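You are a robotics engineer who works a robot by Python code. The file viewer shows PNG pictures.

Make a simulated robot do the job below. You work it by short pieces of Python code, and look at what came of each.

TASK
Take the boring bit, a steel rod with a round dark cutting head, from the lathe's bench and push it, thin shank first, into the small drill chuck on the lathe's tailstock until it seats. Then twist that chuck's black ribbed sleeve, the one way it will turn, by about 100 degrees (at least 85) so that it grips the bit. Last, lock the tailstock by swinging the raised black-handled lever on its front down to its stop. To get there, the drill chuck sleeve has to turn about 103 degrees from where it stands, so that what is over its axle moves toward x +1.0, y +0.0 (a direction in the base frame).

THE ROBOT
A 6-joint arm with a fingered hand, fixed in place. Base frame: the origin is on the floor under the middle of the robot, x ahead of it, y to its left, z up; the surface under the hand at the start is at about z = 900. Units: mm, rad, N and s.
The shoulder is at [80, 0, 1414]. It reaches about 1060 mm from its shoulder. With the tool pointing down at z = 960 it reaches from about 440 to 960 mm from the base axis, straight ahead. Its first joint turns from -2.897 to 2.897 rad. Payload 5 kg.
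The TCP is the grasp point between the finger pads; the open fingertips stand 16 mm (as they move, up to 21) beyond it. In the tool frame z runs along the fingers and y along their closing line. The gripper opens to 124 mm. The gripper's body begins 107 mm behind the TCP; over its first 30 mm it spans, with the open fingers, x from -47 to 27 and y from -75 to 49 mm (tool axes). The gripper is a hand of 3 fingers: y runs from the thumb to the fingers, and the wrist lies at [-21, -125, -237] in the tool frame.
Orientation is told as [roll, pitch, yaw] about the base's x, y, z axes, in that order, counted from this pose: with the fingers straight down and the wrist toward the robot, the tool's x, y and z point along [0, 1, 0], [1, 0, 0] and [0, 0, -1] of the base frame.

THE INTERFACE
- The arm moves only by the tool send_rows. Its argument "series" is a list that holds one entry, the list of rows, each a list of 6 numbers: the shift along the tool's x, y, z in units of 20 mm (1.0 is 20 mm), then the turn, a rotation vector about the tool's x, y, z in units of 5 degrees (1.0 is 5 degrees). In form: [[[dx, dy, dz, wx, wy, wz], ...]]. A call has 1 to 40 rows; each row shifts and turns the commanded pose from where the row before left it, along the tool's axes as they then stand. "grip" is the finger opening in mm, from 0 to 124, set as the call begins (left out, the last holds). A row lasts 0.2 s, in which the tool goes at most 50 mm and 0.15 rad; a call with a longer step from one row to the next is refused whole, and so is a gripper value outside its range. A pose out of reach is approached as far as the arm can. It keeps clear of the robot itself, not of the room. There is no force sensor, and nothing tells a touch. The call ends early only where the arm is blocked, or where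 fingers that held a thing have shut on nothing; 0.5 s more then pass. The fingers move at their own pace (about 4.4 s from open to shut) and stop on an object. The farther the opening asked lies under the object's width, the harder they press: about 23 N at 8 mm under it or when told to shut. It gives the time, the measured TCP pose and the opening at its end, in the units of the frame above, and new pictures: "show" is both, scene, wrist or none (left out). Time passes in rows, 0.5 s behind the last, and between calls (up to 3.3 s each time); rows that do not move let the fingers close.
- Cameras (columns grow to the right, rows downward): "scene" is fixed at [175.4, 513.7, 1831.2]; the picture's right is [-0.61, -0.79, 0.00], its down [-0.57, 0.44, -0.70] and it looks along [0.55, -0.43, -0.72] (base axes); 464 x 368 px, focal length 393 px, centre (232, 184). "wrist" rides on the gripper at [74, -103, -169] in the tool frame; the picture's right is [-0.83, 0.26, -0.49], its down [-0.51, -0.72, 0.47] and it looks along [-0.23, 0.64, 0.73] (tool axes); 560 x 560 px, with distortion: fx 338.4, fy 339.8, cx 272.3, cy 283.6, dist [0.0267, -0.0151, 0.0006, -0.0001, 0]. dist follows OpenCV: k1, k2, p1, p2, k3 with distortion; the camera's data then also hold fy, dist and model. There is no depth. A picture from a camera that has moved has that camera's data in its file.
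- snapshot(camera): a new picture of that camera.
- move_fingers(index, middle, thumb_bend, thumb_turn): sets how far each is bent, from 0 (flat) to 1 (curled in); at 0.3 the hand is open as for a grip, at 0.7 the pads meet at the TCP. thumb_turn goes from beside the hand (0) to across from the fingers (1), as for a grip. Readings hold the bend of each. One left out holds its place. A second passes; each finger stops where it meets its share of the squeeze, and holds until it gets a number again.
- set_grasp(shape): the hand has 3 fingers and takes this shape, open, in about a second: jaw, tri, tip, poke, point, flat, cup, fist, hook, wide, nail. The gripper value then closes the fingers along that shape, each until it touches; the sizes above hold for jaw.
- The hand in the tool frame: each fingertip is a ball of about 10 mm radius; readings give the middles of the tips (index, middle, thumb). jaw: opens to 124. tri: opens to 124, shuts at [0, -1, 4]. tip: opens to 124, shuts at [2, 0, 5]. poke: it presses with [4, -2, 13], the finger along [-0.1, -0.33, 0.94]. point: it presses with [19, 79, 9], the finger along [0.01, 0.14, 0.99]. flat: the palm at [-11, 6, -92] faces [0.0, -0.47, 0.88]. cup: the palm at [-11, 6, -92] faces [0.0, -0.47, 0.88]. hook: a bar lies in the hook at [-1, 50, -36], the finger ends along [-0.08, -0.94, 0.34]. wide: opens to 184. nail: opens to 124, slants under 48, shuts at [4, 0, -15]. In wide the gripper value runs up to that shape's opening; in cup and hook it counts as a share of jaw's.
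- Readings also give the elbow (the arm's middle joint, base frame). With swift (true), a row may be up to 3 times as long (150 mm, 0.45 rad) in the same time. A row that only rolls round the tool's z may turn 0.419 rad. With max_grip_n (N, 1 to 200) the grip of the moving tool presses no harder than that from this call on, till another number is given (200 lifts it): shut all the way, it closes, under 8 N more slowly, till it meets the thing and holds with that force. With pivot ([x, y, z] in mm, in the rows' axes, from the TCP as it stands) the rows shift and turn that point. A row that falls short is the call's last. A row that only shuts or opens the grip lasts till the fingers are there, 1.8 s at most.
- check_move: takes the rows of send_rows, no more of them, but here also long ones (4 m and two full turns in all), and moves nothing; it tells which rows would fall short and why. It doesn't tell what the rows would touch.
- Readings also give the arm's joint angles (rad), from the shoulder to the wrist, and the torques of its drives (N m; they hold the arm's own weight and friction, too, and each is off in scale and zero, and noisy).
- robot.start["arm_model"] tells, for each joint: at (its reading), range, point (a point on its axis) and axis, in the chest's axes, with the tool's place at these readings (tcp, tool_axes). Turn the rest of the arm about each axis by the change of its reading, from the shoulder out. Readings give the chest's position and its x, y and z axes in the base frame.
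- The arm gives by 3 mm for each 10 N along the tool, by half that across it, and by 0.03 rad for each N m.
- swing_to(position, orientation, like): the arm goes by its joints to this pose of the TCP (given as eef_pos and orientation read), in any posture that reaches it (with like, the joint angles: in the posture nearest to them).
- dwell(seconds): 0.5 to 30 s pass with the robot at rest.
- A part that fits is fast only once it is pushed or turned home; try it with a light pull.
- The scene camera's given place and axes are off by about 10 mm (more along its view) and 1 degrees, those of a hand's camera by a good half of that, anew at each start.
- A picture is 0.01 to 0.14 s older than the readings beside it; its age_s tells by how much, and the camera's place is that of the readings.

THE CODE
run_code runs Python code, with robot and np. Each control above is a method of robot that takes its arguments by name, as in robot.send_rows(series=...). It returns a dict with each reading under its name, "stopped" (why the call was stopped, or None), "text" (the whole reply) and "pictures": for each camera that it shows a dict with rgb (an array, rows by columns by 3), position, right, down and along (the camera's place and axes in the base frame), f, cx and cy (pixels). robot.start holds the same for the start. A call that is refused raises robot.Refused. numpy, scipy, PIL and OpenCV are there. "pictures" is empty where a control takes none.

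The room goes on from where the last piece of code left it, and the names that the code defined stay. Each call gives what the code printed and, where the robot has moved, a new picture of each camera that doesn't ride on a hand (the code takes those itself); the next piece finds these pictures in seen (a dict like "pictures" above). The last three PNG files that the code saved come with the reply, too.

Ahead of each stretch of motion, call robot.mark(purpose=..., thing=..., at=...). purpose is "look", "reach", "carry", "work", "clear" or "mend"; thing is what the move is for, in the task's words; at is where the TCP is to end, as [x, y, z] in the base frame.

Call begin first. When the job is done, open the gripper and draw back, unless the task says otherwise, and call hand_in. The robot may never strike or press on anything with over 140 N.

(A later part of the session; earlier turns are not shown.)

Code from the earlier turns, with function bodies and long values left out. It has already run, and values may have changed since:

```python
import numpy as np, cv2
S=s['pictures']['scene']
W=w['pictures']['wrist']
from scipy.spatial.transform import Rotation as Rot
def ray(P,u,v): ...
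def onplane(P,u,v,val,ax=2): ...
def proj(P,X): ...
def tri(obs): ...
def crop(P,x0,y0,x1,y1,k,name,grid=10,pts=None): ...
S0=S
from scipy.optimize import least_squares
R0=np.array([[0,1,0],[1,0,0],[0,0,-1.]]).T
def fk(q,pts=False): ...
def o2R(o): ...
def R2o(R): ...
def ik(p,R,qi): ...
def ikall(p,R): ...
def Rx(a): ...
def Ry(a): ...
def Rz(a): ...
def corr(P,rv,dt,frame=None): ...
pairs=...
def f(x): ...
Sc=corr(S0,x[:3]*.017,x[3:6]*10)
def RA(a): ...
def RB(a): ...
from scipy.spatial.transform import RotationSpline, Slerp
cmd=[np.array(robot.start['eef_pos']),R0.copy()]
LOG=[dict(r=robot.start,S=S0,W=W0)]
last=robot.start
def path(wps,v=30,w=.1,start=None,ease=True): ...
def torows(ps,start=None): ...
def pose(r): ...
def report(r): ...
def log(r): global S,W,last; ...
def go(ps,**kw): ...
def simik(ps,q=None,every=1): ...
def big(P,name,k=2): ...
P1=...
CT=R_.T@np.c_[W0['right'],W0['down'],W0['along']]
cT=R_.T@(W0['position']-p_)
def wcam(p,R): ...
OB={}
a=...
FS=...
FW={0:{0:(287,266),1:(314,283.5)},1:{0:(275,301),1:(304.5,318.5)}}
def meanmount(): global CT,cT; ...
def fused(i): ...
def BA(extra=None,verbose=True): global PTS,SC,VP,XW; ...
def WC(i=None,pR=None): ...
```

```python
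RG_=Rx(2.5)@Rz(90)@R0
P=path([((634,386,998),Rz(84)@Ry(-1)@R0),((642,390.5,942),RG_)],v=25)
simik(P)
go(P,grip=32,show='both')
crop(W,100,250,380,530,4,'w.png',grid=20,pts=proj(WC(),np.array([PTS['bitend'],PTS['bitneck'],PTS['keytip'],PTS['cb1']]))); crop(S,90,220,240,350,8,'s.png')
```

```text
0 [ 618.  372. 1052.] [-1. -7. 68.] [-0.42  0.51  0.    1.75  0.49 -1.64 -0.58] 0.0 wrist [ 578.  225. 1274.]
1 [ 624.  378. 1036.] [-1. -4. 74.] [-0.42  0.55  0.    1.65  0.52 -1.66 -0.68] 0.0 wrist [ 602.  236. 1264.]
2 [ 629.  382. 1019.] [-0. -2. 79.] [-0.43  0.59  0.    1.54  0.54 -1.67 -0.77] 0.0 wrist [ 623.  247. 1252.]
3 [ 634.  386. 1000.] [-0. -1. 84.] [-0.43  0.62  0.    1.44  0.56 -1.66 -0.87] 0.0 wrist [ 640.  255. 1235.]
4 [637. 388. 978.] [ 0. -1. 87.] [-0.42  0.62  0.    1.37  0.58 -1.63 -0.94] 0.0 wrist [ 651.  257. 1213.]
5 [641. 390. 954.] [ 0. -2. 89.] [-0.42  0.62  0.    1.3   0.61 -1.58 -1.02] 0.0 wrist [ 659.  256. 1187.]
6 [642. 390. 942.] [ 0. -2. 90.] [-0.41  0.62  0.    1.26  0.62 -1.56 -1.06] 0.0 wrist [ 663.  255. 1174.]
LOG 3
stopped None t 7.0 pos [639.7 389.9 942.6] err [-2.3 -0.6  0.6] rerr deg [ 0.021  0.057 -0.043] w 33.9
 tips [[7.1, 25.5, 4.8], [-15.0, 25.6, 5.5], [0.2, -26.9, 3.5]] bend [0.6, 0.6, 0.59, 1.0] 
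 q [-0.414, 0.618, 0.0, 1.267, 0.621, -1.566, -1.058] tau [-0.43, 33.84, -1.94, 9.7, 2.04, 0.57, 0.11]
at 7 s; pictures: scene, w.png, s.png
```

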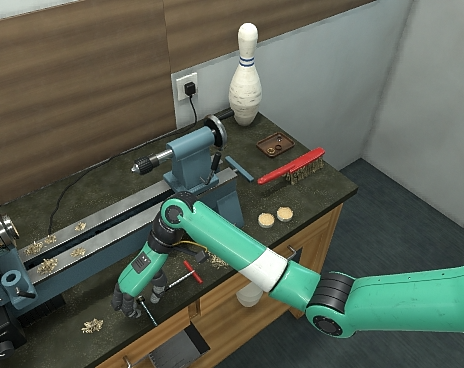

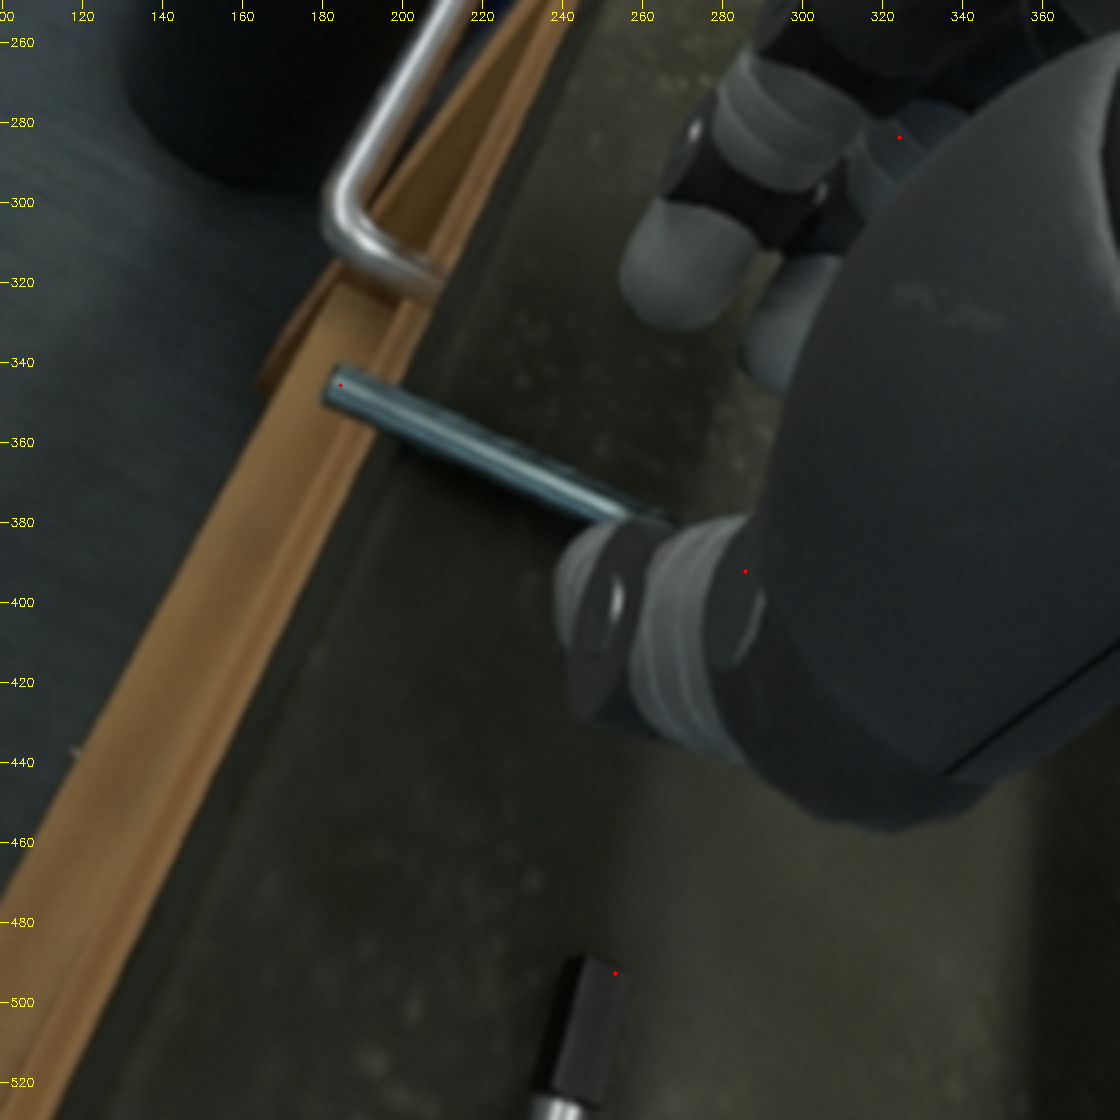

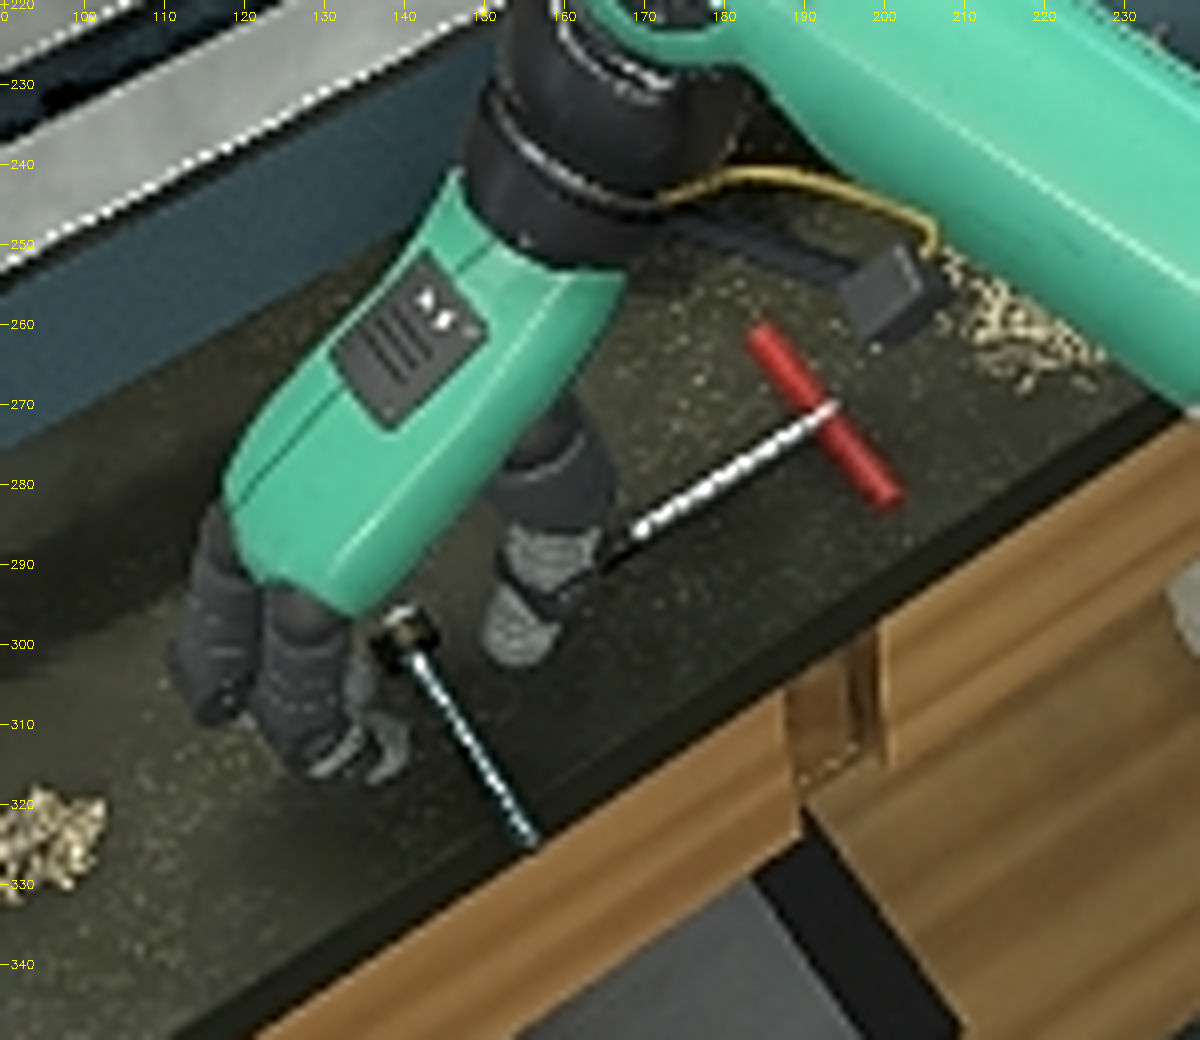

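```python
OB['bitend'][3]=(182.3,345.5);OB['keytip'][3]=(249.5,490.5);OB['keyj'][3]=(241,524.5)
FW[3]={0:(269.3,317)};FS[3]={0:(136.3,313),2:(154.3,298.8)}
BA(verbose=False)
for k in('bitend','bitneck','keytip','nose','sleeve','work'):print(k,PTS[k])
print(VP[3][0],fused(3)[0],cmd[0])
for i in range(4): print(i,fused(i)[0]-[robot.start['eef_pos'],P1[10][0],P1[20][0],cmd[0]][i])
for uv in [(224,310),(170,430),(128,520)]: print(onplane(WC(3),*uv,900))
print(onplane(WC(3),240,371.8,906.5))
```

```text
[-0.825  0.558 -1.309  1.38   0.688  0.503 -0.221 -0.592  0.299  1.393 -0.125  1.223]
bitend [595.123 389.506 902.335]
bitneck [668.665 389.676 910.681]
keytip [663.089 328.365 909.638]
nose [ 800.486  291.326 1205.447]
sleeve [ 799.047  263.868 1205.226]
work [ 804.11   554.369 1203.609]
[640.555 390.363 942.647] [640.183 390.396 942.518] [642.  390.5 942. ]
0 [-0.322 -0.226  0.361]
1 [-1.494  0.168  0.587]
2 [-0.449  0.531  0.23 ]
3 [-1.817 -0.104  0.518]
[610.777 430.946 900.   ]
[610.632 342.037 900.   ]
[609.913 299.168 900.   ]
[636.214 389.59  906.5  ]
at 7 s; pictures: none, as the robot has not moved
```

```python
robot.mark(purpose='reach',thing='boring bit',at=[642,390,914])
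go(path([((642,390,913.8),RG_)],v=10),show='both')
crop(W,140,260,340,460,5,'w0.png',grid=20,pts=proj(WC(),np.array([PTS['bitend'],PTS['bitneck']])))
```

```text
LOG 4
stopped None t 8.2 pos [642.1 389.4 917.6] err [ 0.1 -0.6  3.8] rerr deg [-0.094  0.    -0.046] w 34.4
 tips [[7.1, 25.5, 4.8], [-15.0, 25.6, 5.5], [1.8, -26.8, 3.3]] bend [0.6, 0.6, 0.59, 1.0] 
 q [-0.412, 0.609, 0.0, 1.215, 0.621, -1.515, -1.094] tau [-0.22, 32.3, -1.87, 6.85, 1.45, 0.61, -0.05]
at 8 s; pictures: scene, w0.png
```

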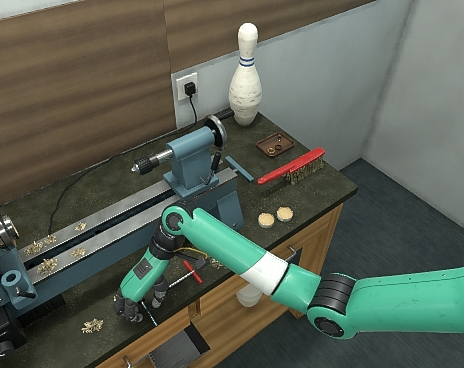

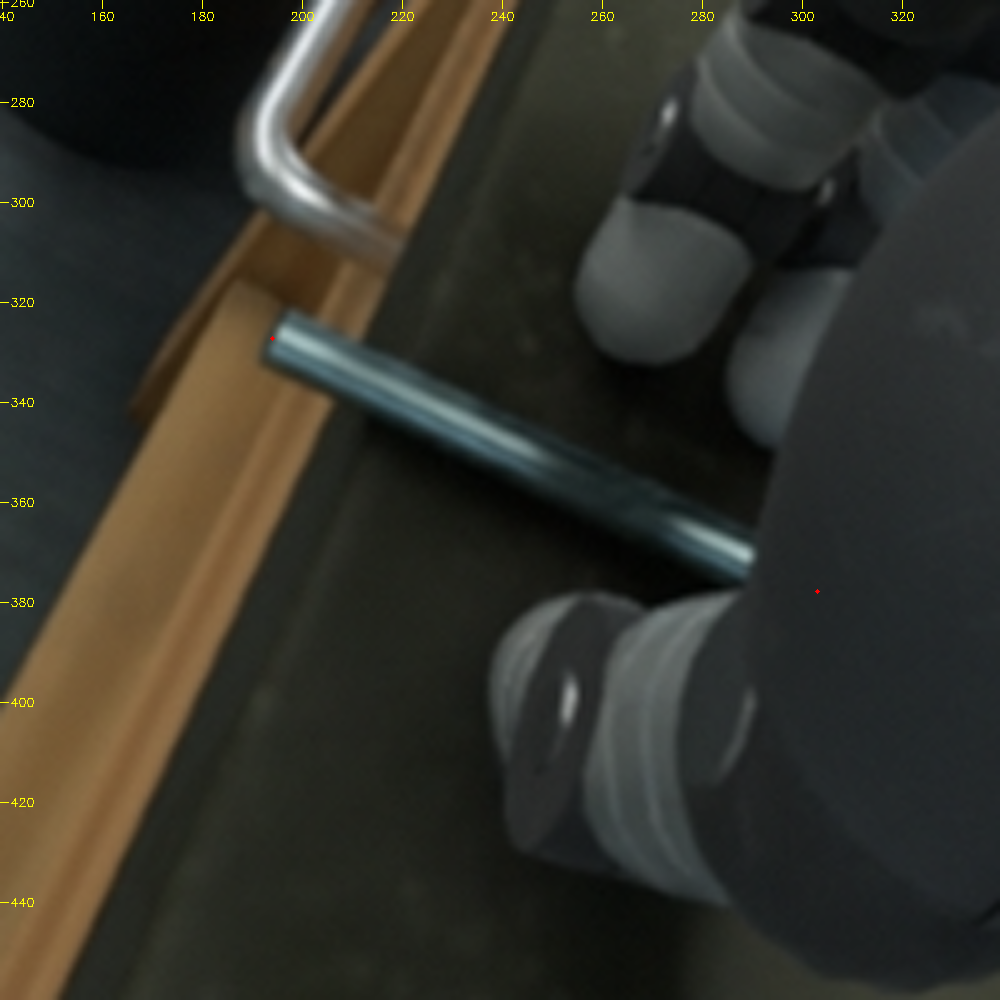

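```python
print(fused(4)[0])
tp=np.array([641.5,390,915.2])
go([(tp,RG_)]*7,grip=0,show='both');print(fused(-1)[0])
crop(W,140,260,340,460,5,'w0.png',grid=20,pts=proj(WC(),np.array([PTS['bitend'],PTS['bitneck']])));crop(S,100,270,190,340,10,'s.png')
```

```text
[642.119 389.696 917.568]
LOG 5
stopped None t 10.1 pos [641.7 389.8 917.3] err [ 0.2 -0.2  2.1] rerr deg [ 0.078 -0.229  0.059] w 0.1
 tips [[9.3, 8.2, 4.5], [-16.1, 9.3, 5.2], [0.8, -11.4, 4.5]] bend [0.7, 0.7, 0.7, 1.0] 
 q [-0.412, 0.606, 0.0, 1.22, 0.623, -1.517, -1.094] tau [0.05, 32.58, -2.5, 8.07, 1.6, 0.24, -0.13]
[641.648 389.907 917.803]
at 10 s; pictures: scene, w0.png, s.png
```

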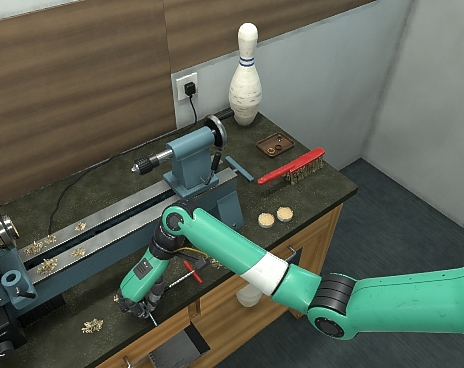

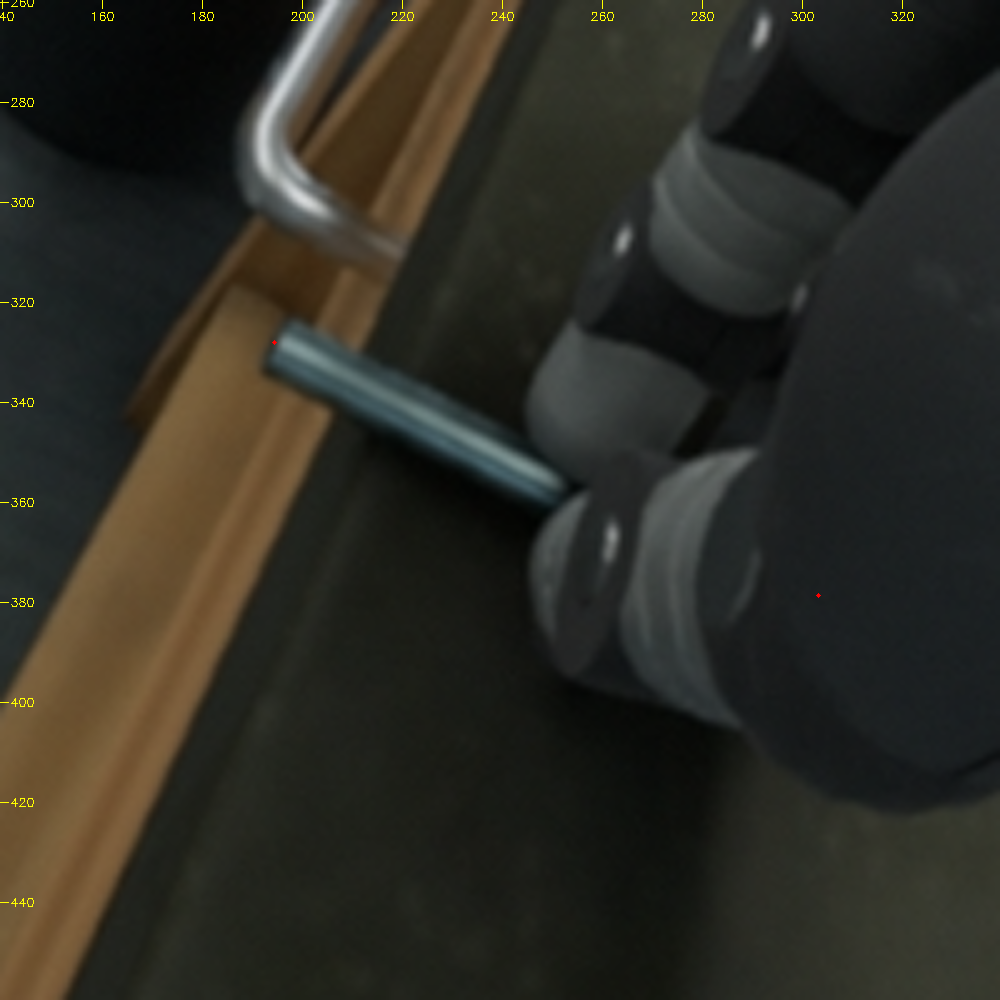

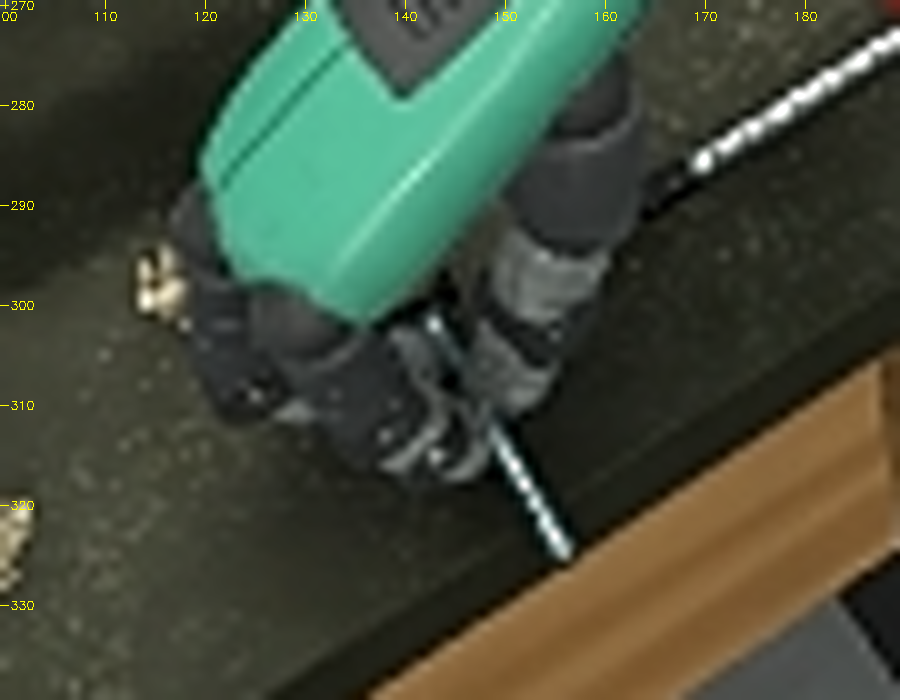

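```python
RG_=Rx(.5)@Rz(90)@R0
robot.mark(purpose='mend',thing='boring bit',at=[674,388,917])
ps=[(np.array(p,float),RG_) for p in [(641.5,390,917),(641.5,390,919),(641.5,389.7,921),(641.5,389.3,923),(642,389,924.5),(646,388.5,926),(656,388,926),(667,388,925),(673.5,388,923)]]
go(ps,grip=42,show='both');print(fused(-1)[0])
def avg(cam,n=8):
    return np.mean([robot.snapshot(camera=cam)['pictures'][cam]['rgb'].astype(float) for _ in range(n)],0)
def denoise(n=8):
    for k,c in(('W','wrist'),('S','scene')):
        LOG[-1][k]['fl']=avg(c,n);LOG[-1][k]['rgb']=LOG[-1][k]['fl'].round().astype(np.uint8)
def gam(P,g=.6):
    Q=dict(P);Q['rgb']=(255*(P.get('fl',P['rgb'])/255.)**g).astype(np.uint8);return Q
denoise()
crop(gam(W),120,270,320,430,6,'w0.png',grid=10);crop(gam(S),100,260,190,340,11,'s.png')
```

```text
LOG 6
stopped None t 12.4 pos [674.3 389.3 923.8] err [0.8 1.3 0.8] rerr deg [0.245 0.057 0.07 ] w 41.7
 tips [[8.8, 29.6, 4.7], [-16.3, 31.1, 4.5], [-0.1, -32.4, 4.6]] bend [0.57, 0.56, 0.57, 1.0] 
 q [-0.4, 0.707, 0.0, 1.068, 0.602, -1.497, -1.129] tau [0.54, 37.6, -2.1, 9.62, 1.8, 0.52, -0.27]
[673.896 389.106 924.065]
at 12 s; pictures: scene, w0.png, s.png
```

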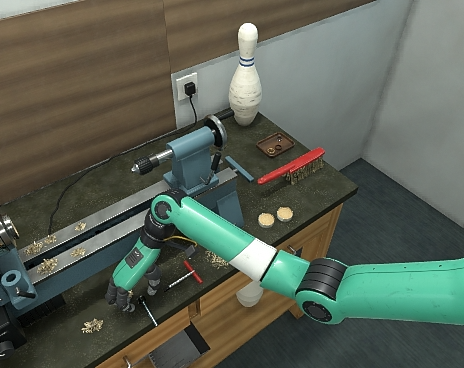

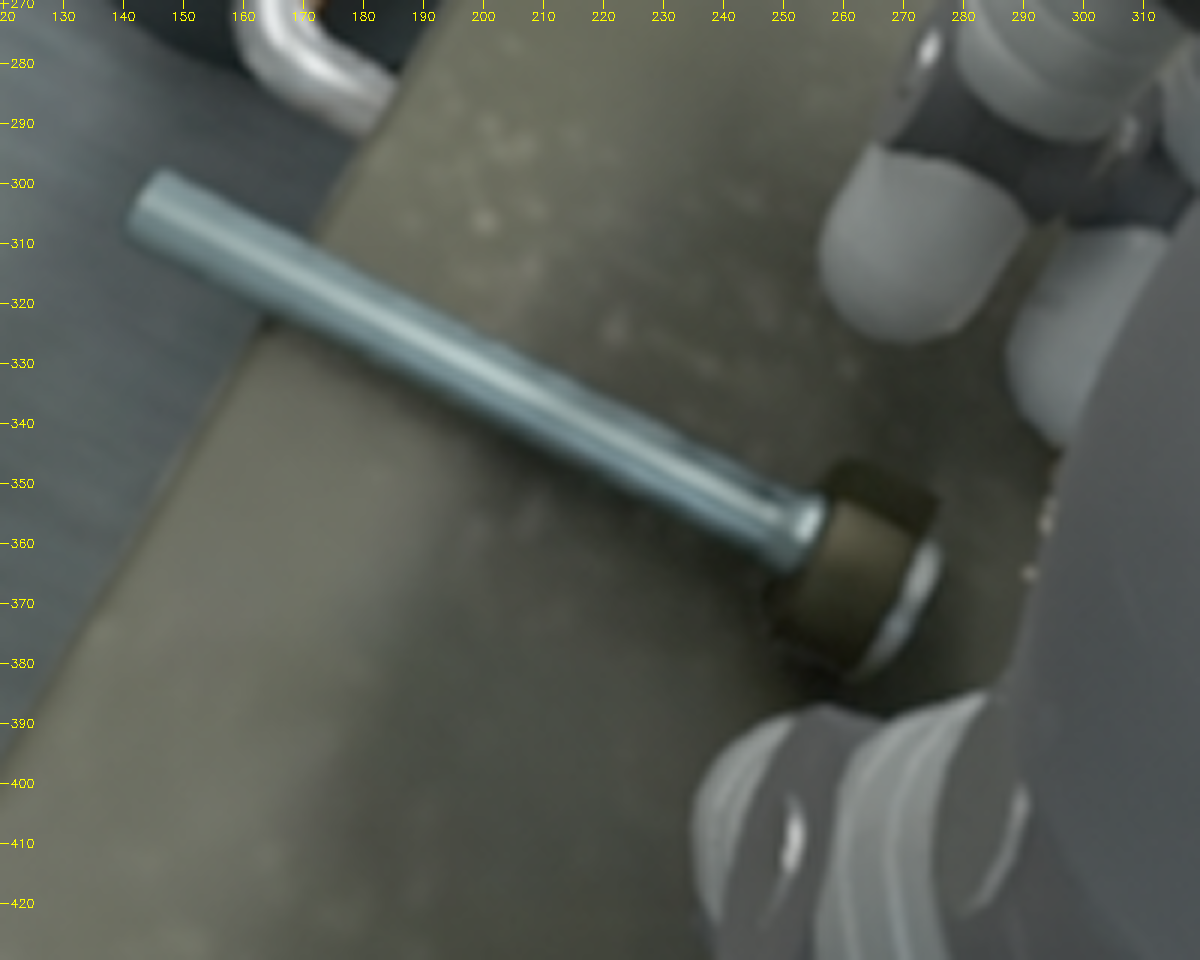

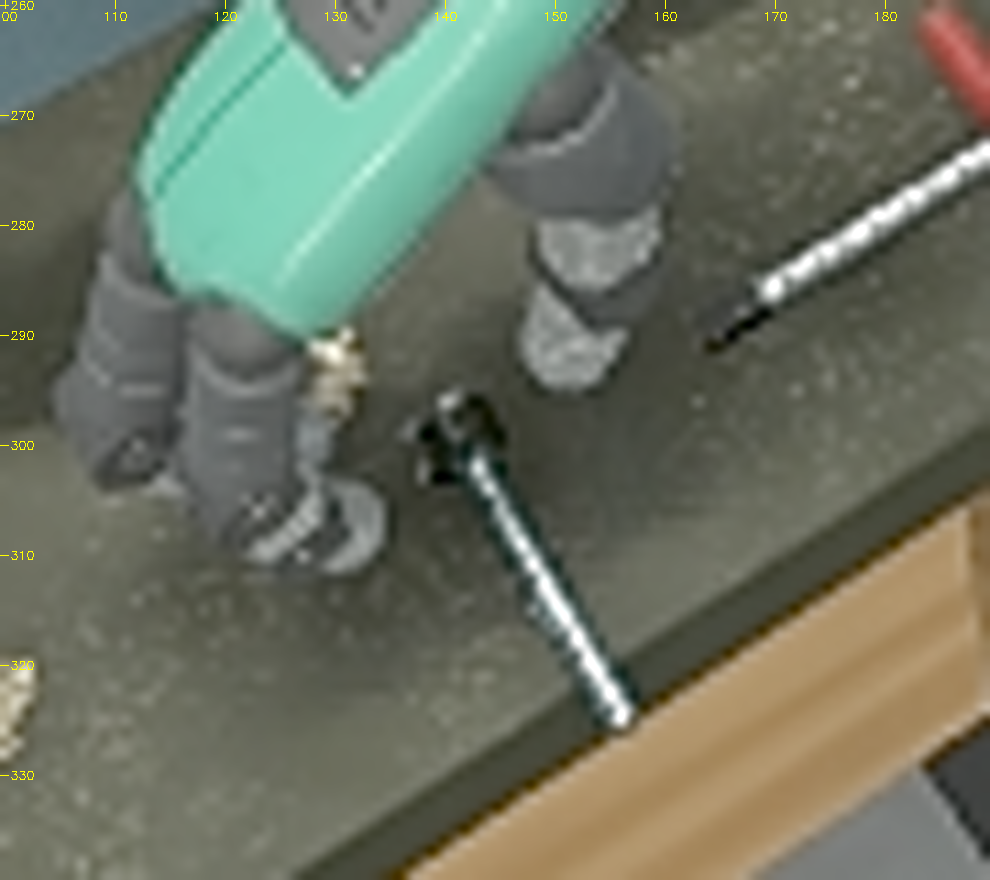

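```python
OB['bitend'][4]=(194.3,326.7)
OB['bitend2']={'S':(156.3,325.4),6:(143.3,303.2)};OB['head2']={'S':(141.4,299),6:(261.3,363.8)}
FW[6]={0:(270.7,311.8),1:(301.2,329.8)};FS[6]={0:(130.5,307.3),2:(151,290.7)}
BA(verbose=False)
for k in('bitend','bitneck','bitend2','head2','keytip','nose','sleeve','work'):print(k,PTS[k])
p6,R6=VP[6]
for z in (906,908,910):
    X=onplane(WC(6),261.3,363.8,z);print(X,R6.T@(X-p6), onplane(WC(6),143.3,303.2,z-7.5))
print(proj(WC(6),np.array(last['fingertips'])@R6.T+p6),proj(SC,np.array(last['fingertips'])@R6.T+p6))
from scipy.ndimage import map_coordinates
def prof(P,a,b,n):
    t=np.linspace(0,1,n)[:,None];q=np.array(a)*(1-t)+np.array(b)*t
    im=P.get('fl',P['rgb']).astype(float)
    return np.stack([map_coordinates(im[...,c],[q[:,1],q[:,0]],order=3) for c in range(3)],1)
def circ(c,ax,r,n=40):
    ax=ax/np.linalg.norm(ax);u=np.cross(ax,[.1,.2,1]);u/=np.linalg.norm(u);v=np.cross(ax,u);t=np.linspace(0,2*np.pi,n,endpoint=False)[:,None]
    return c+r*(np.cos(t)*u+np.sin(t)*v)
h=onplane(WC(6),261.3,363.8,908);e=onplane(WC(6),143.3,303.2,900.5);d=(h-e)/np.linalg.norm(h-e);print(np.linalg.norm(h-e))
pts=np.r_[circ(h-6*d,d,10),circ(h+6*d,d,10),circ(e,d,4,16),circ(e+40*d,d,4,16),circ(h-6*d,d,4,16)]
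crop(gam(W),130,285,300,400,7,'w0.png',pts=proj(WC(6),pts))
```

```text
[-0.771  0.551 -1.272  1.393  0.757  0.525 -0.15  -0.55   0.269  1.386 -0.103  1.196]
bitend [595.051 389.406 903.082]
bitneck [668.563 389.592 911.304]
bitend2 [594.913 389.766 903.378]
head2 [672.781 386.481 912.293]
keytip [662.911 328.332 910.306]
nose [ 800.174  291.294 1205.828]
sleeve [ 798.731  263.857 1205.608]
work [ 803.75   554.054 1204.008]
[675.229 389.998 906.   ] [-1.367  0.68  17.949] [594.62  392.428 898.5  ]
[674.48  388.894 908.   ] [-0.616 -0.396 15.935] [594.745 391.342 900.5  ]
[673.731 387.789 910.   ] [ 0.135 -1.473 13.92 ] [594.87  390.255 902.5  ]
[[270.25  311.648]
 [302.145 328.059]
 [253.396 409.306]] [[130.508 307.116]
 [125.183 299.794]
 [151.201 290.677]]
80.1247423239502
at 12 s; pictures: w0.png
```

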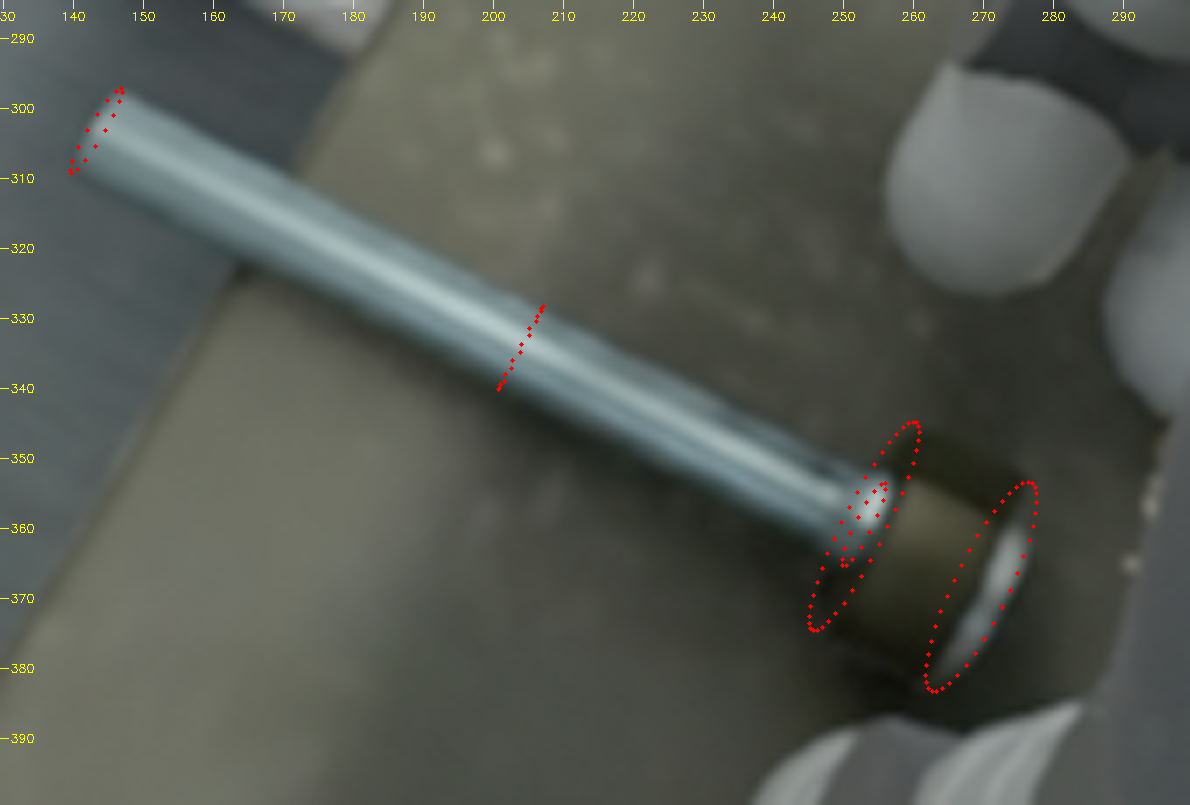

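```python
RG_=Rz(87.7)@R0
robot.mark(purpose='reach',thing='boring bit',at=[670,387,916])
tp=np.array([669.8,387.2,916.0])
ps=path([(tp,RG_)],v=5)
go(ps+[(tp,RG_)]*5,grip=0,show='both');print(fused(-1)[0])
denoise()
crop(gam(W),120,270,320,430,6,'w0.png',grid=10);crop(gam(S),100,260,190,340,11,'s.png')
```

```text
LOG 7
stopped None t 14.2 pos [670.1 387.2 917.5] err [0.3 0.  1.5] rerr deg [ 0.167 -0.121  0.02 ] w 12.1
 tips [[8.9, 15.6, 5.2], [-16.3, 11.7, 4.1], [0.5, -14.0, 2.7]] bend [0.66, 0.69, 0.66, 1.0] 
 q [-0.407, 0.679, 0.0, 1.103, 0.579, -1.482, -1.087] tau [0.03, 38.35, -2.88, 10.4, 2.04, 0.54, -0.13]
[669.981 387.794 917.168]
at 14 s; pictures: scene, w0.png, s.png
```

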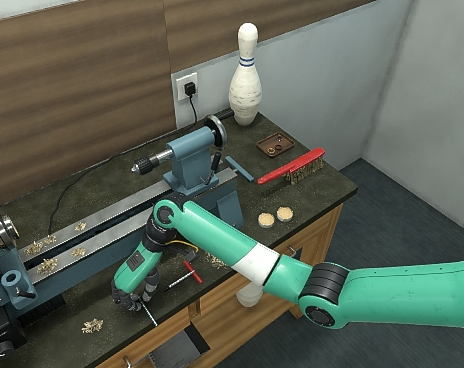

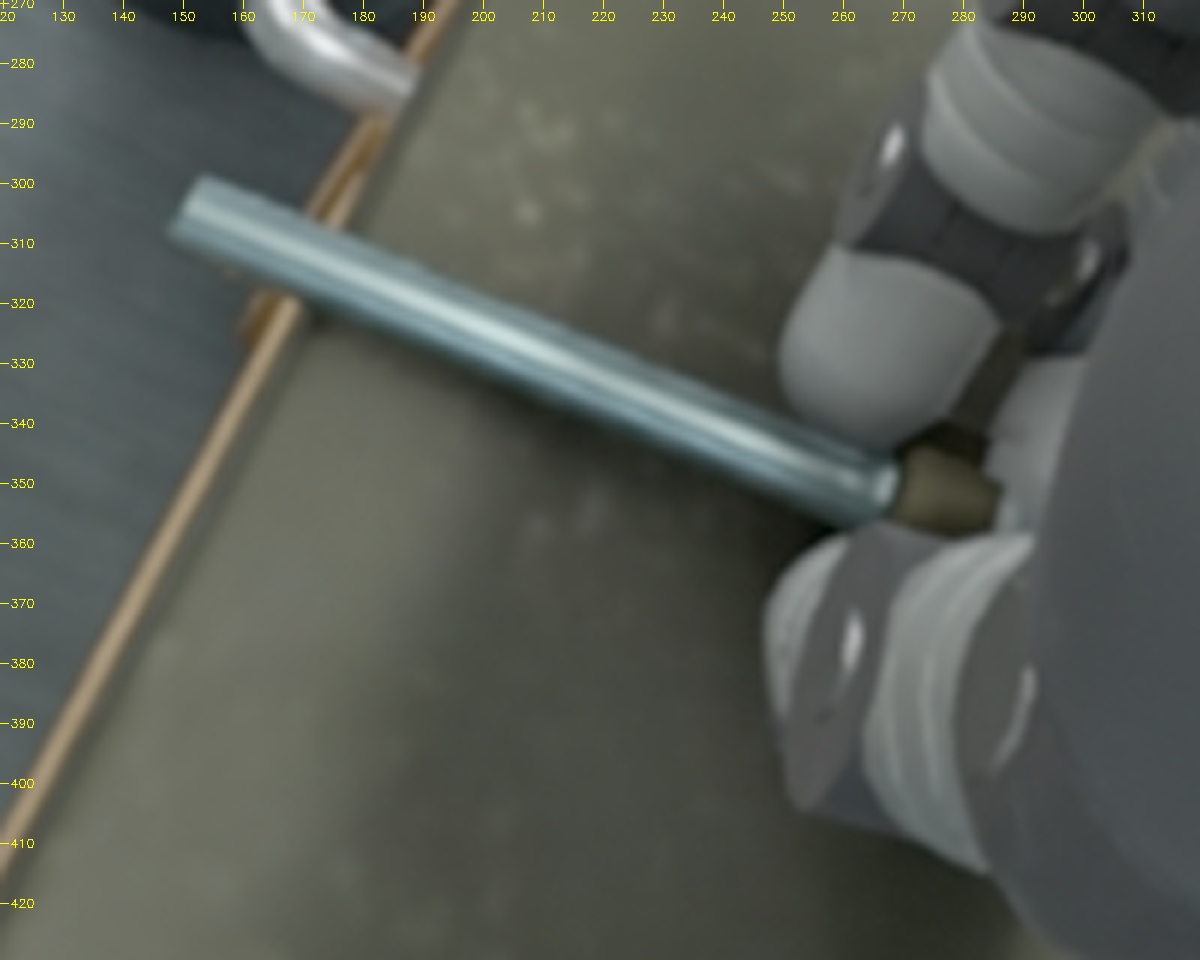

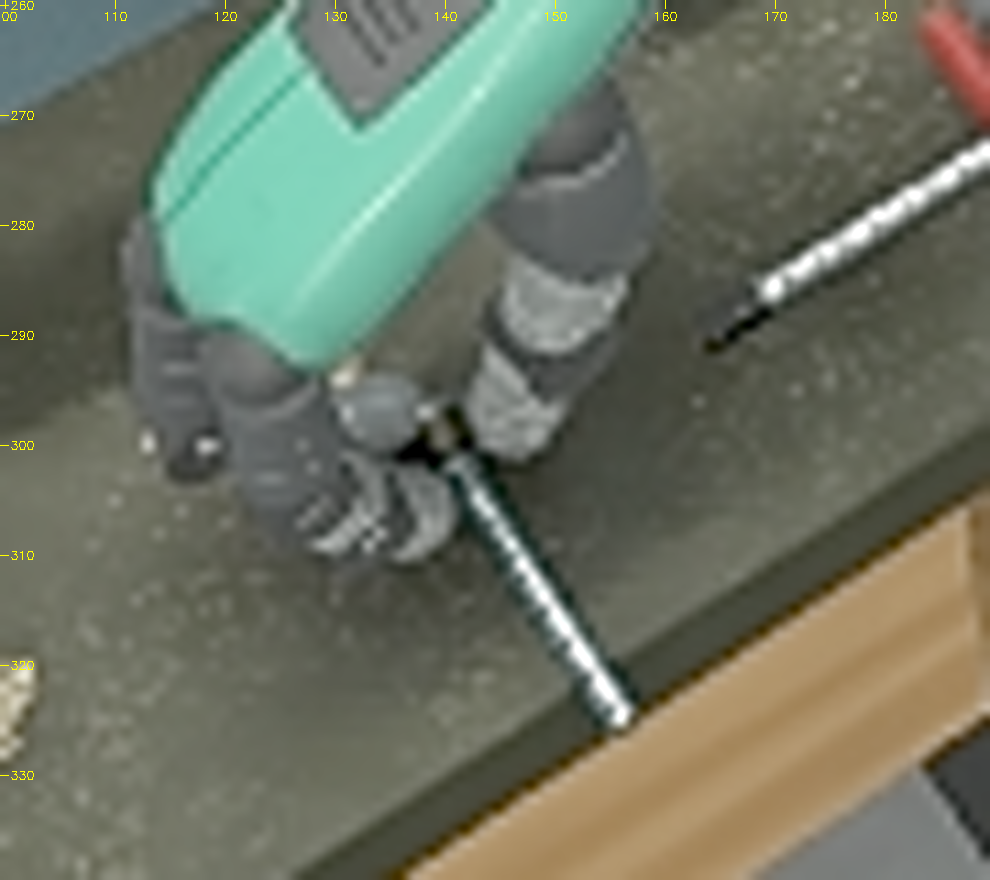

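```python
robot.mark(purpose='carry',thing='boring bit',at=[800,385,1205])
ps=[(np.array(p,float),RG_) for p in [(669.8,387.2,919),(670,387.3,926),(670,388,936),(670,390,950),(670,392,960)]]
go(ps,show='both');print(fused(-1)[0])
denoise()
crop(gam(W),120,270,320,430,6,'w0.png',grid=10);crop(gam(S),100,260,190,340,11,'s.png')
```

```text
LOG 8
stopped None t 15.8 pos [669.5 391.6 961. ] err [-0.5 -0.4  1. ] rerr deg [-0.114  0.005 -0.095] w 11.8
 tips [[10.6, 16.4, 4.1], [-16.3, 11.7, 4.1], [-0.4, -11.8, 2.6]] bend [0.67, 0.69, 0.67, 1.0] 
 q [-0.415, 0.705, 0.0, 1.18, 0.569, -1.567, -1.025] tau [0.08, 37.79, -1.31, 9.65, 2.22, 0.38, -0.17]
[669.407 391.893 960.869]
at 16 s; pictures: scene, w0.png, s.png
```

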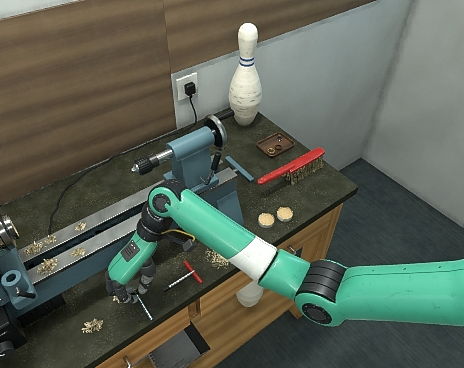

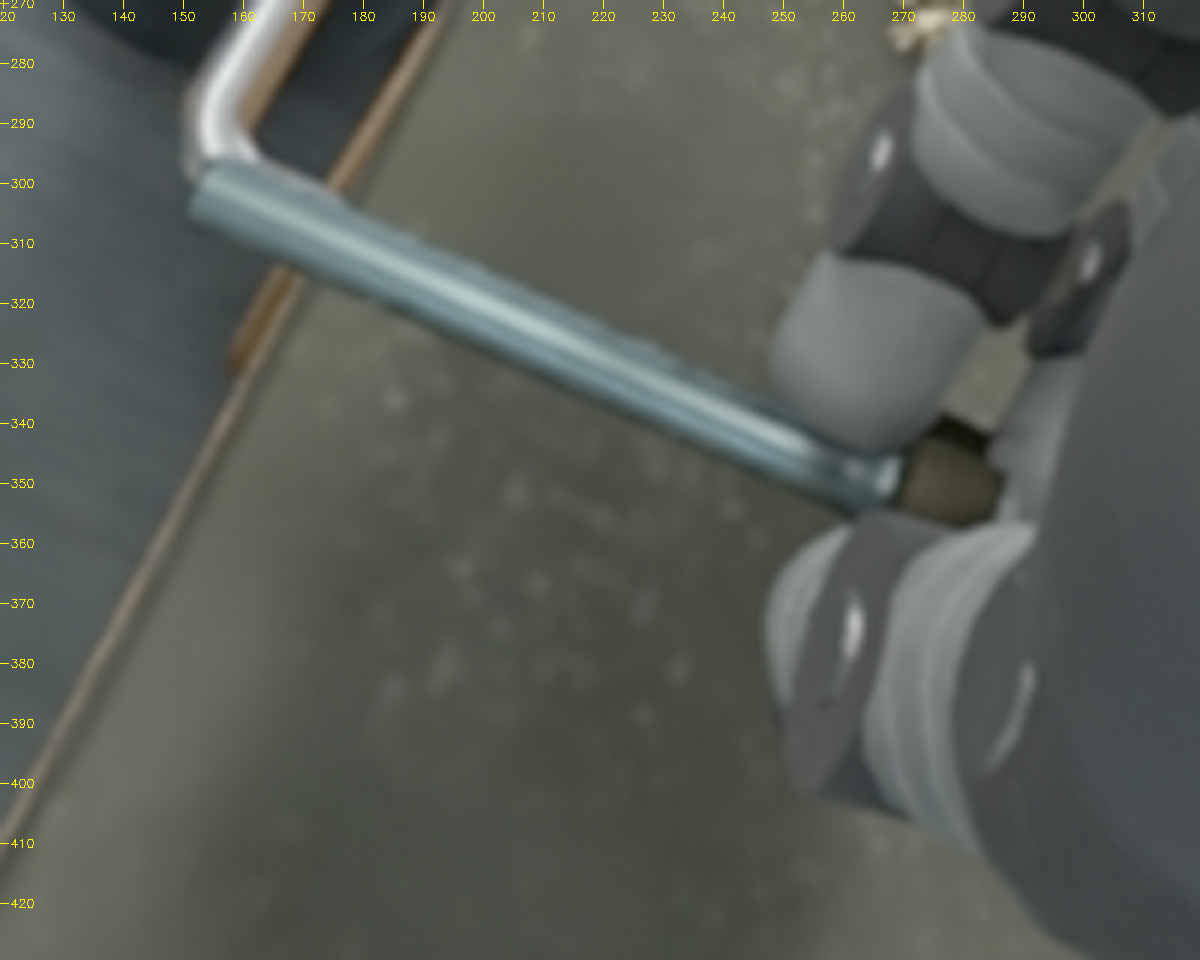

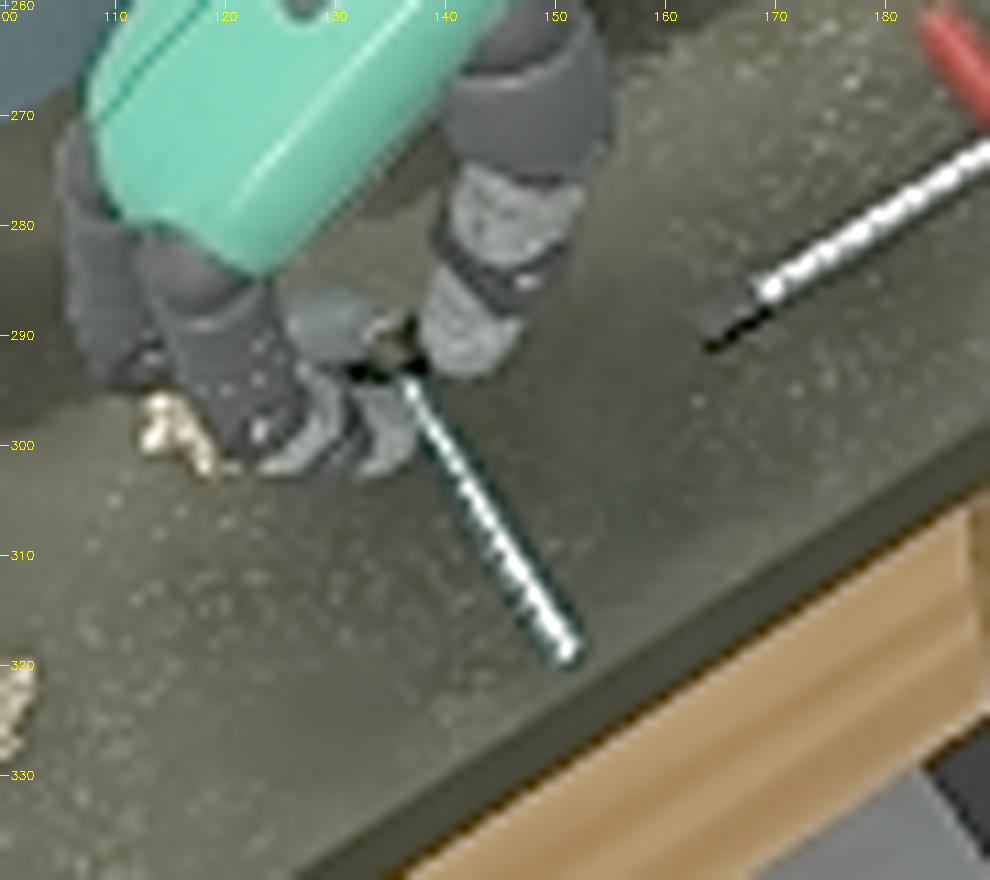

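```python
def intool(i,X):
    p,R=VP.get(i) or fused(i);return R.T@(X-p)
for i,te,se,tn,sn in[(7,(150.5,304),(156.3,325.4),(267,351.5),(140.7,301.3)),(8,(153,301.3),(151.5,319.6),(267,350.3),(136,293.6))]:
    a=tri([(WC(i),*te),(SC,*se)]);b=tri([(WC(i),*tn),(SC,*sn)])
    tipT=intool(i,a[0]);neckT=intool(i,b[0]);print(tipT,neckT,a[1],b[1],np.linalg.norm(tipT-neckT))
dT=(tipT-neckT)/np.linalg.norm(tipT-neckT)
def align(a,b):
    a=a/np.linalg.norm(a);b=b/np.linalg.norm(b);v=np.cross(a,b);s=np.linalg.norm(v)
    return Rot.from_rotvec(v/s*np.arctan2(s,a@b)).as_matrix() if s>1e-9 else np.eye(3)
AXD=np.array([0,-1.,0])
def inspose(a,tip):
    R=RB(a);R=align(R@dT,AXD)@R;return np.array(tip)-R@tipT,R
pe,Re=inspose(-25,[799.5,311,1205.5]);print(pe,ikall(pe,Re))
sl=Slerp([0,1],Rot.from_matrix([cmd[1],Re]))
print(np.degrees(Rot.from_matrix(Re@cmd[1].T).as_rotvec()))
P2=path([((665,405,1060),sl(.14).as_matrix()),((675,420,1170),sl(.42).as_matrix()),((735,420,1220),sl(.76).as_matrix()),(pe,Re)],v=25,w=.1)
simik(P2);print(robot.check_move(series=[torows(P2)])['text'])
```

```text
[75.02  -1.189 14.261] [2.336 2.824 5.03 ] [0.0, 0.0] [0.1, 0.1] 73.37853557243741
[74.928  1.971 16.269] [2.148 3.609 4.629] [0.2, 0.2] [0.6, 0.6] 73.72337742106332
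[ 794.111  387.494 1207.03 ] [array([-0.777,  0.645,  0.   ,  1.355, -1.038, -1.083, -2.123])]
[-90.22  -80.077  48.149]
0 [669. 394. 973.] [-1.  1. 88.] [-0.43  0.71  0.    1.2   0.54 -1.59 -1.02] 0.0 wrist [ 682.  275. 1214.]
1 [668. 397. 998.] [-4.  4. 90.] [-0.46  0.73  0.    1.26  0.48 -1.65 -1.02] 0.0 wrist [ 672.  291. 1245.]
2 [ 666.  400. 1022.] [-7.  7. 91.] [-0.49  0.76  0.    1.3   0.42 -1.7  -1.02] 0.0 wrist [ 662.  307. 1275.]
3 [ 665.  403. 1046.] [-9. 11. 93.] [-0.52  0.78  0.    1.33  0.35 -1.76 -1.04] 0.0 wrist [ 651.  324. 1303.]
4 [ 665.  406. 1068.] [-12.  14.  94.] [-0.55  0.81  0.    1.36  0.28 -1.8  -1.07] 0.0 wrist [ 639.  341. 1328.]
5 [ 665.  409. 1089.] [-15.  18.  95.] [-0.58  0.83  0.    1.37  0.2  -1.84 -1.11] 0.0 wrist [ 627.  359. 1351.]
6 [ 665.  411. 1108.] [-18.  22.  96.] [-0.62  0.86  0.    1.38  0.12 -1.87 -1.16] 0.0 wrist [ 613.  377. 1370.]
7 [ 666.  414. 1125.] [-22.  26.  96.] [-0.65  0.88  0.    1.39  0.03 -1.9  -1.22] 0.0 wrist [ 599.  396. 1386.]
8 [ 668.  416. 1141.] [-25.  31.  97.] [-0.69  0.9   0.    1.39 -0.06 -1.91 -1.29] 0.0 wrist [ 585.  413. 1398.]
9 [ 671.  418. 1156.] [-29.  35.  97.] [-0.72  0.91  0.    1.39 -0.15 -1.91 -1.36] 0.0 wrist [ 572.  430. 1406.]
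10 [ 675.  420. 1169.] [-33.  40.  97.] [-0.75  0.92  0.    1.39 -0.24 -1.9  -1.43] 0.0 wrist [ 559.  445. 1411.]
11 [ 679.  422. 1180.] [-37.  44.  96.] [-0.78  0.93  0.    1.38 -0.33 -1.89 -1.51] 0.0 wrist [ 548.  459. 1412.]
12 [ 685.  423. 1191.] [-42.  49.  95.] [-0.8   0.93  0.    1.37 -0.41 -1.86 -1.57] 0.0 wrist [ 538.  471. 1411.]
13 [ 692.  425. 1199.] [-47.  53.  93.] [-0.82  0.92  0.    1.36 -0.49 -1.82 -1.64] 0.0 wrist [ 530.  482. 1407.]
14 [ 699.  425. 1206.] [-52.  57.  91.] [-0.84  0.92  0.    1.35 -0.56 -1.78 -1.7 ] 0.0 wrist [ 523.  490. 1399.]
15 [ 707.  425. 1212.] [-59.  60.  87.] [-0.85  0.9   0.    1.35 -0.62 -1.73 -1.76] 0.0 wrist [ 518.  496. 1390.]
16 [ 716.  425. 1216.] [-67.  64.  82.] [-0.86  0.89  0.    1.35 -0.68 -1.68 -1.82] 0.0 wrist [ 514.  499. 1377.]
17 [ 726.  423. 1219.] [-77.  67.  75.] [-0.86  0.86  0.    1.35 -0.74 -1.62 -1.87] 0.0 wrist [ 512.  500. 1362.]
18 [ 735.  420. 1220.] [-90.  70.  65.] [-0.86  0.84  0.    1.35 -0.79 -1.55 -1.92] 0.0 wrist [ 511.  499. 1345.]
19 [ 746.  416. 1220.] [-104.   71.   54.] [-0.85  0.81  0.    1.35 -0.84 -1.48 -1.97] 0.0 wrist [ 511.  494. 1326.]
20 [ 756.  411. 1218.] [-121.   72.   40.] [-0.84  0.77  0.    1.36 -0.88 -1.4  -2.01] 0.0 wrist [ 513.  487. 1304.]
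21 [ 767.  405. 1216.] [-137.   71.   27.] [-0.83  0.73  0.    1.36 -0.93 -1.32 -2.05] 0.0 wrist [ 516.  477. 1282.]
22 [ 778.  398. 1212.] [-151.   69.   16.] [-0.81  0.7   0.    1.36 -0.97 -1.23 -2.09] 0.0 wrist [ 521.  465. 1259.]
23 [ 789.  391. 1209.] [-163.   66.    7.] [-0.79  0.66  0.    1.36 -1.01 -1.13 -2.11] 0.0 wrist [ 528.  451. 1235.]
24 [ 794.  387. 1207.] [-168.   65.    3.] [-0.78  0.65  0.    1.36 -1.04 -1.08 -2.12] 0.0 wrist [ 531.  443. 1223.]
every row is in reach
fingertips at the last pose, as now bent (base frame): [[802.0, 377.0, 1195.0], [804.0, 403.0, 1200.0], [790.0, 387.0, 1221.0]]
at 16 s; pictures: scene
```

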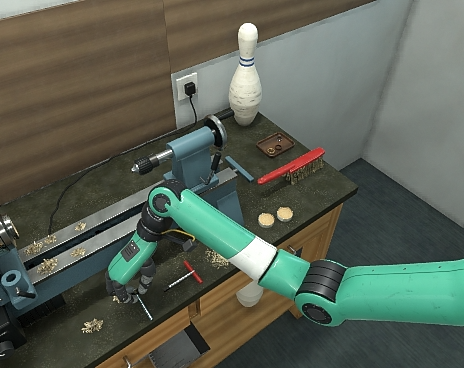

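```python
for i in range(10,25): 
    c=WC(pR=P2[i]);print(i,c['position'].round(0),proj(c,np.array([PTS['nose'],PTS['sleeve'],PTS['lbend'],[733,105,1208]])).round(0).ravel())
```

```text
10 [ 529.  393. 1311.] [205. 643. 165. 678. -99. 649.  80. 533.]
11 [ 526.  399. 1315.] [ 174.  599.  135.  627. -111.  584.  -97.  670.]
12 [ 525.  404. 1317.] [ 151.  558.  111.  581. -121.  524. -174.  662.]
13 [ 525.  407. 1317.] [ 132.  521.   93.  538. -129.  468. -213.  615.]
14 [ 526.  410. 1315.] [ 117.  486.   79.  499. -135.  416. -237.  559.]
15 [ 529.  410. 1311.] [ 107.  453.   68.  463. -141.  365. -253.  501.]
16 [ 532.  409. 1305.] [  99.  423.   60.  430. -146.  316. -266.  445.]
17 [ 537.  407. 1298.] [  94.  395.   54.  399. -150.  268. -277.  391.]
18 [ 543.  402. 1289.] [  92.  370.   51.  370. -154.  220. -287.  338.]
19 [ 550.  395. 1278.] [  93.  348.   51.  344. -157.  171. -296.  287.]
20 [ 559.  386. 1266.] [  96.  328.   53.  321. -159.  121. -303.  238.]
21 [ 568.  376. 1254.] [ 101.  312.   57.  302. -160.   70. -305.  191.]
22 [ 578.  364. 1240.] [ 107.  300.   62.  285. -160.   17. -297.  148.]
23 [ 588.  352. 1227.] [ 115.  291.   68.  272. -159.  -39. -263.  117.]
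24 [ 594.  345. 1221.] [ 120.  288.   72.  267. -156.  -67. -226.  112.]
at 16 s; pictures: none, as the robot has not moved
```

```python
go(P2[:17],show='both');print(fused(-1)[0])
denoise()
big(W,'w.png');crop(gam(W),0,270,320,490,4,'w0.png',grid=10,pts=proj(WC(),np.array([PTS['nose'],PTS['sleeve']])));crop(gam(S),40,140,190,280,7,'s.png')
```

```text
LOG 9
stopped None t 19.7 pos [ 715.8  423.5 1216.3] err [-0.511 -1.032  0.128] rerr deg [-0.231  0.067  0.168] w 6.2
 tips [[9.2, 16.0, 5.1], [-14.8, 9.4, 4.3], [1.1, -10.3, 1.8]] bend [0.66, 0.7, 0.68, 1.0] 
 q [-0.855, 0.888, 0.0, 1.347, -0.681, -1.682, -1.827] tau [0.34, 40.34, -2.7, 9.03, -1.04, 1.29, -0.15]
[ 715.679  424.505 1216.17 ]
at 20 s; pictures: scene, w.png, w0.png, s.png
```

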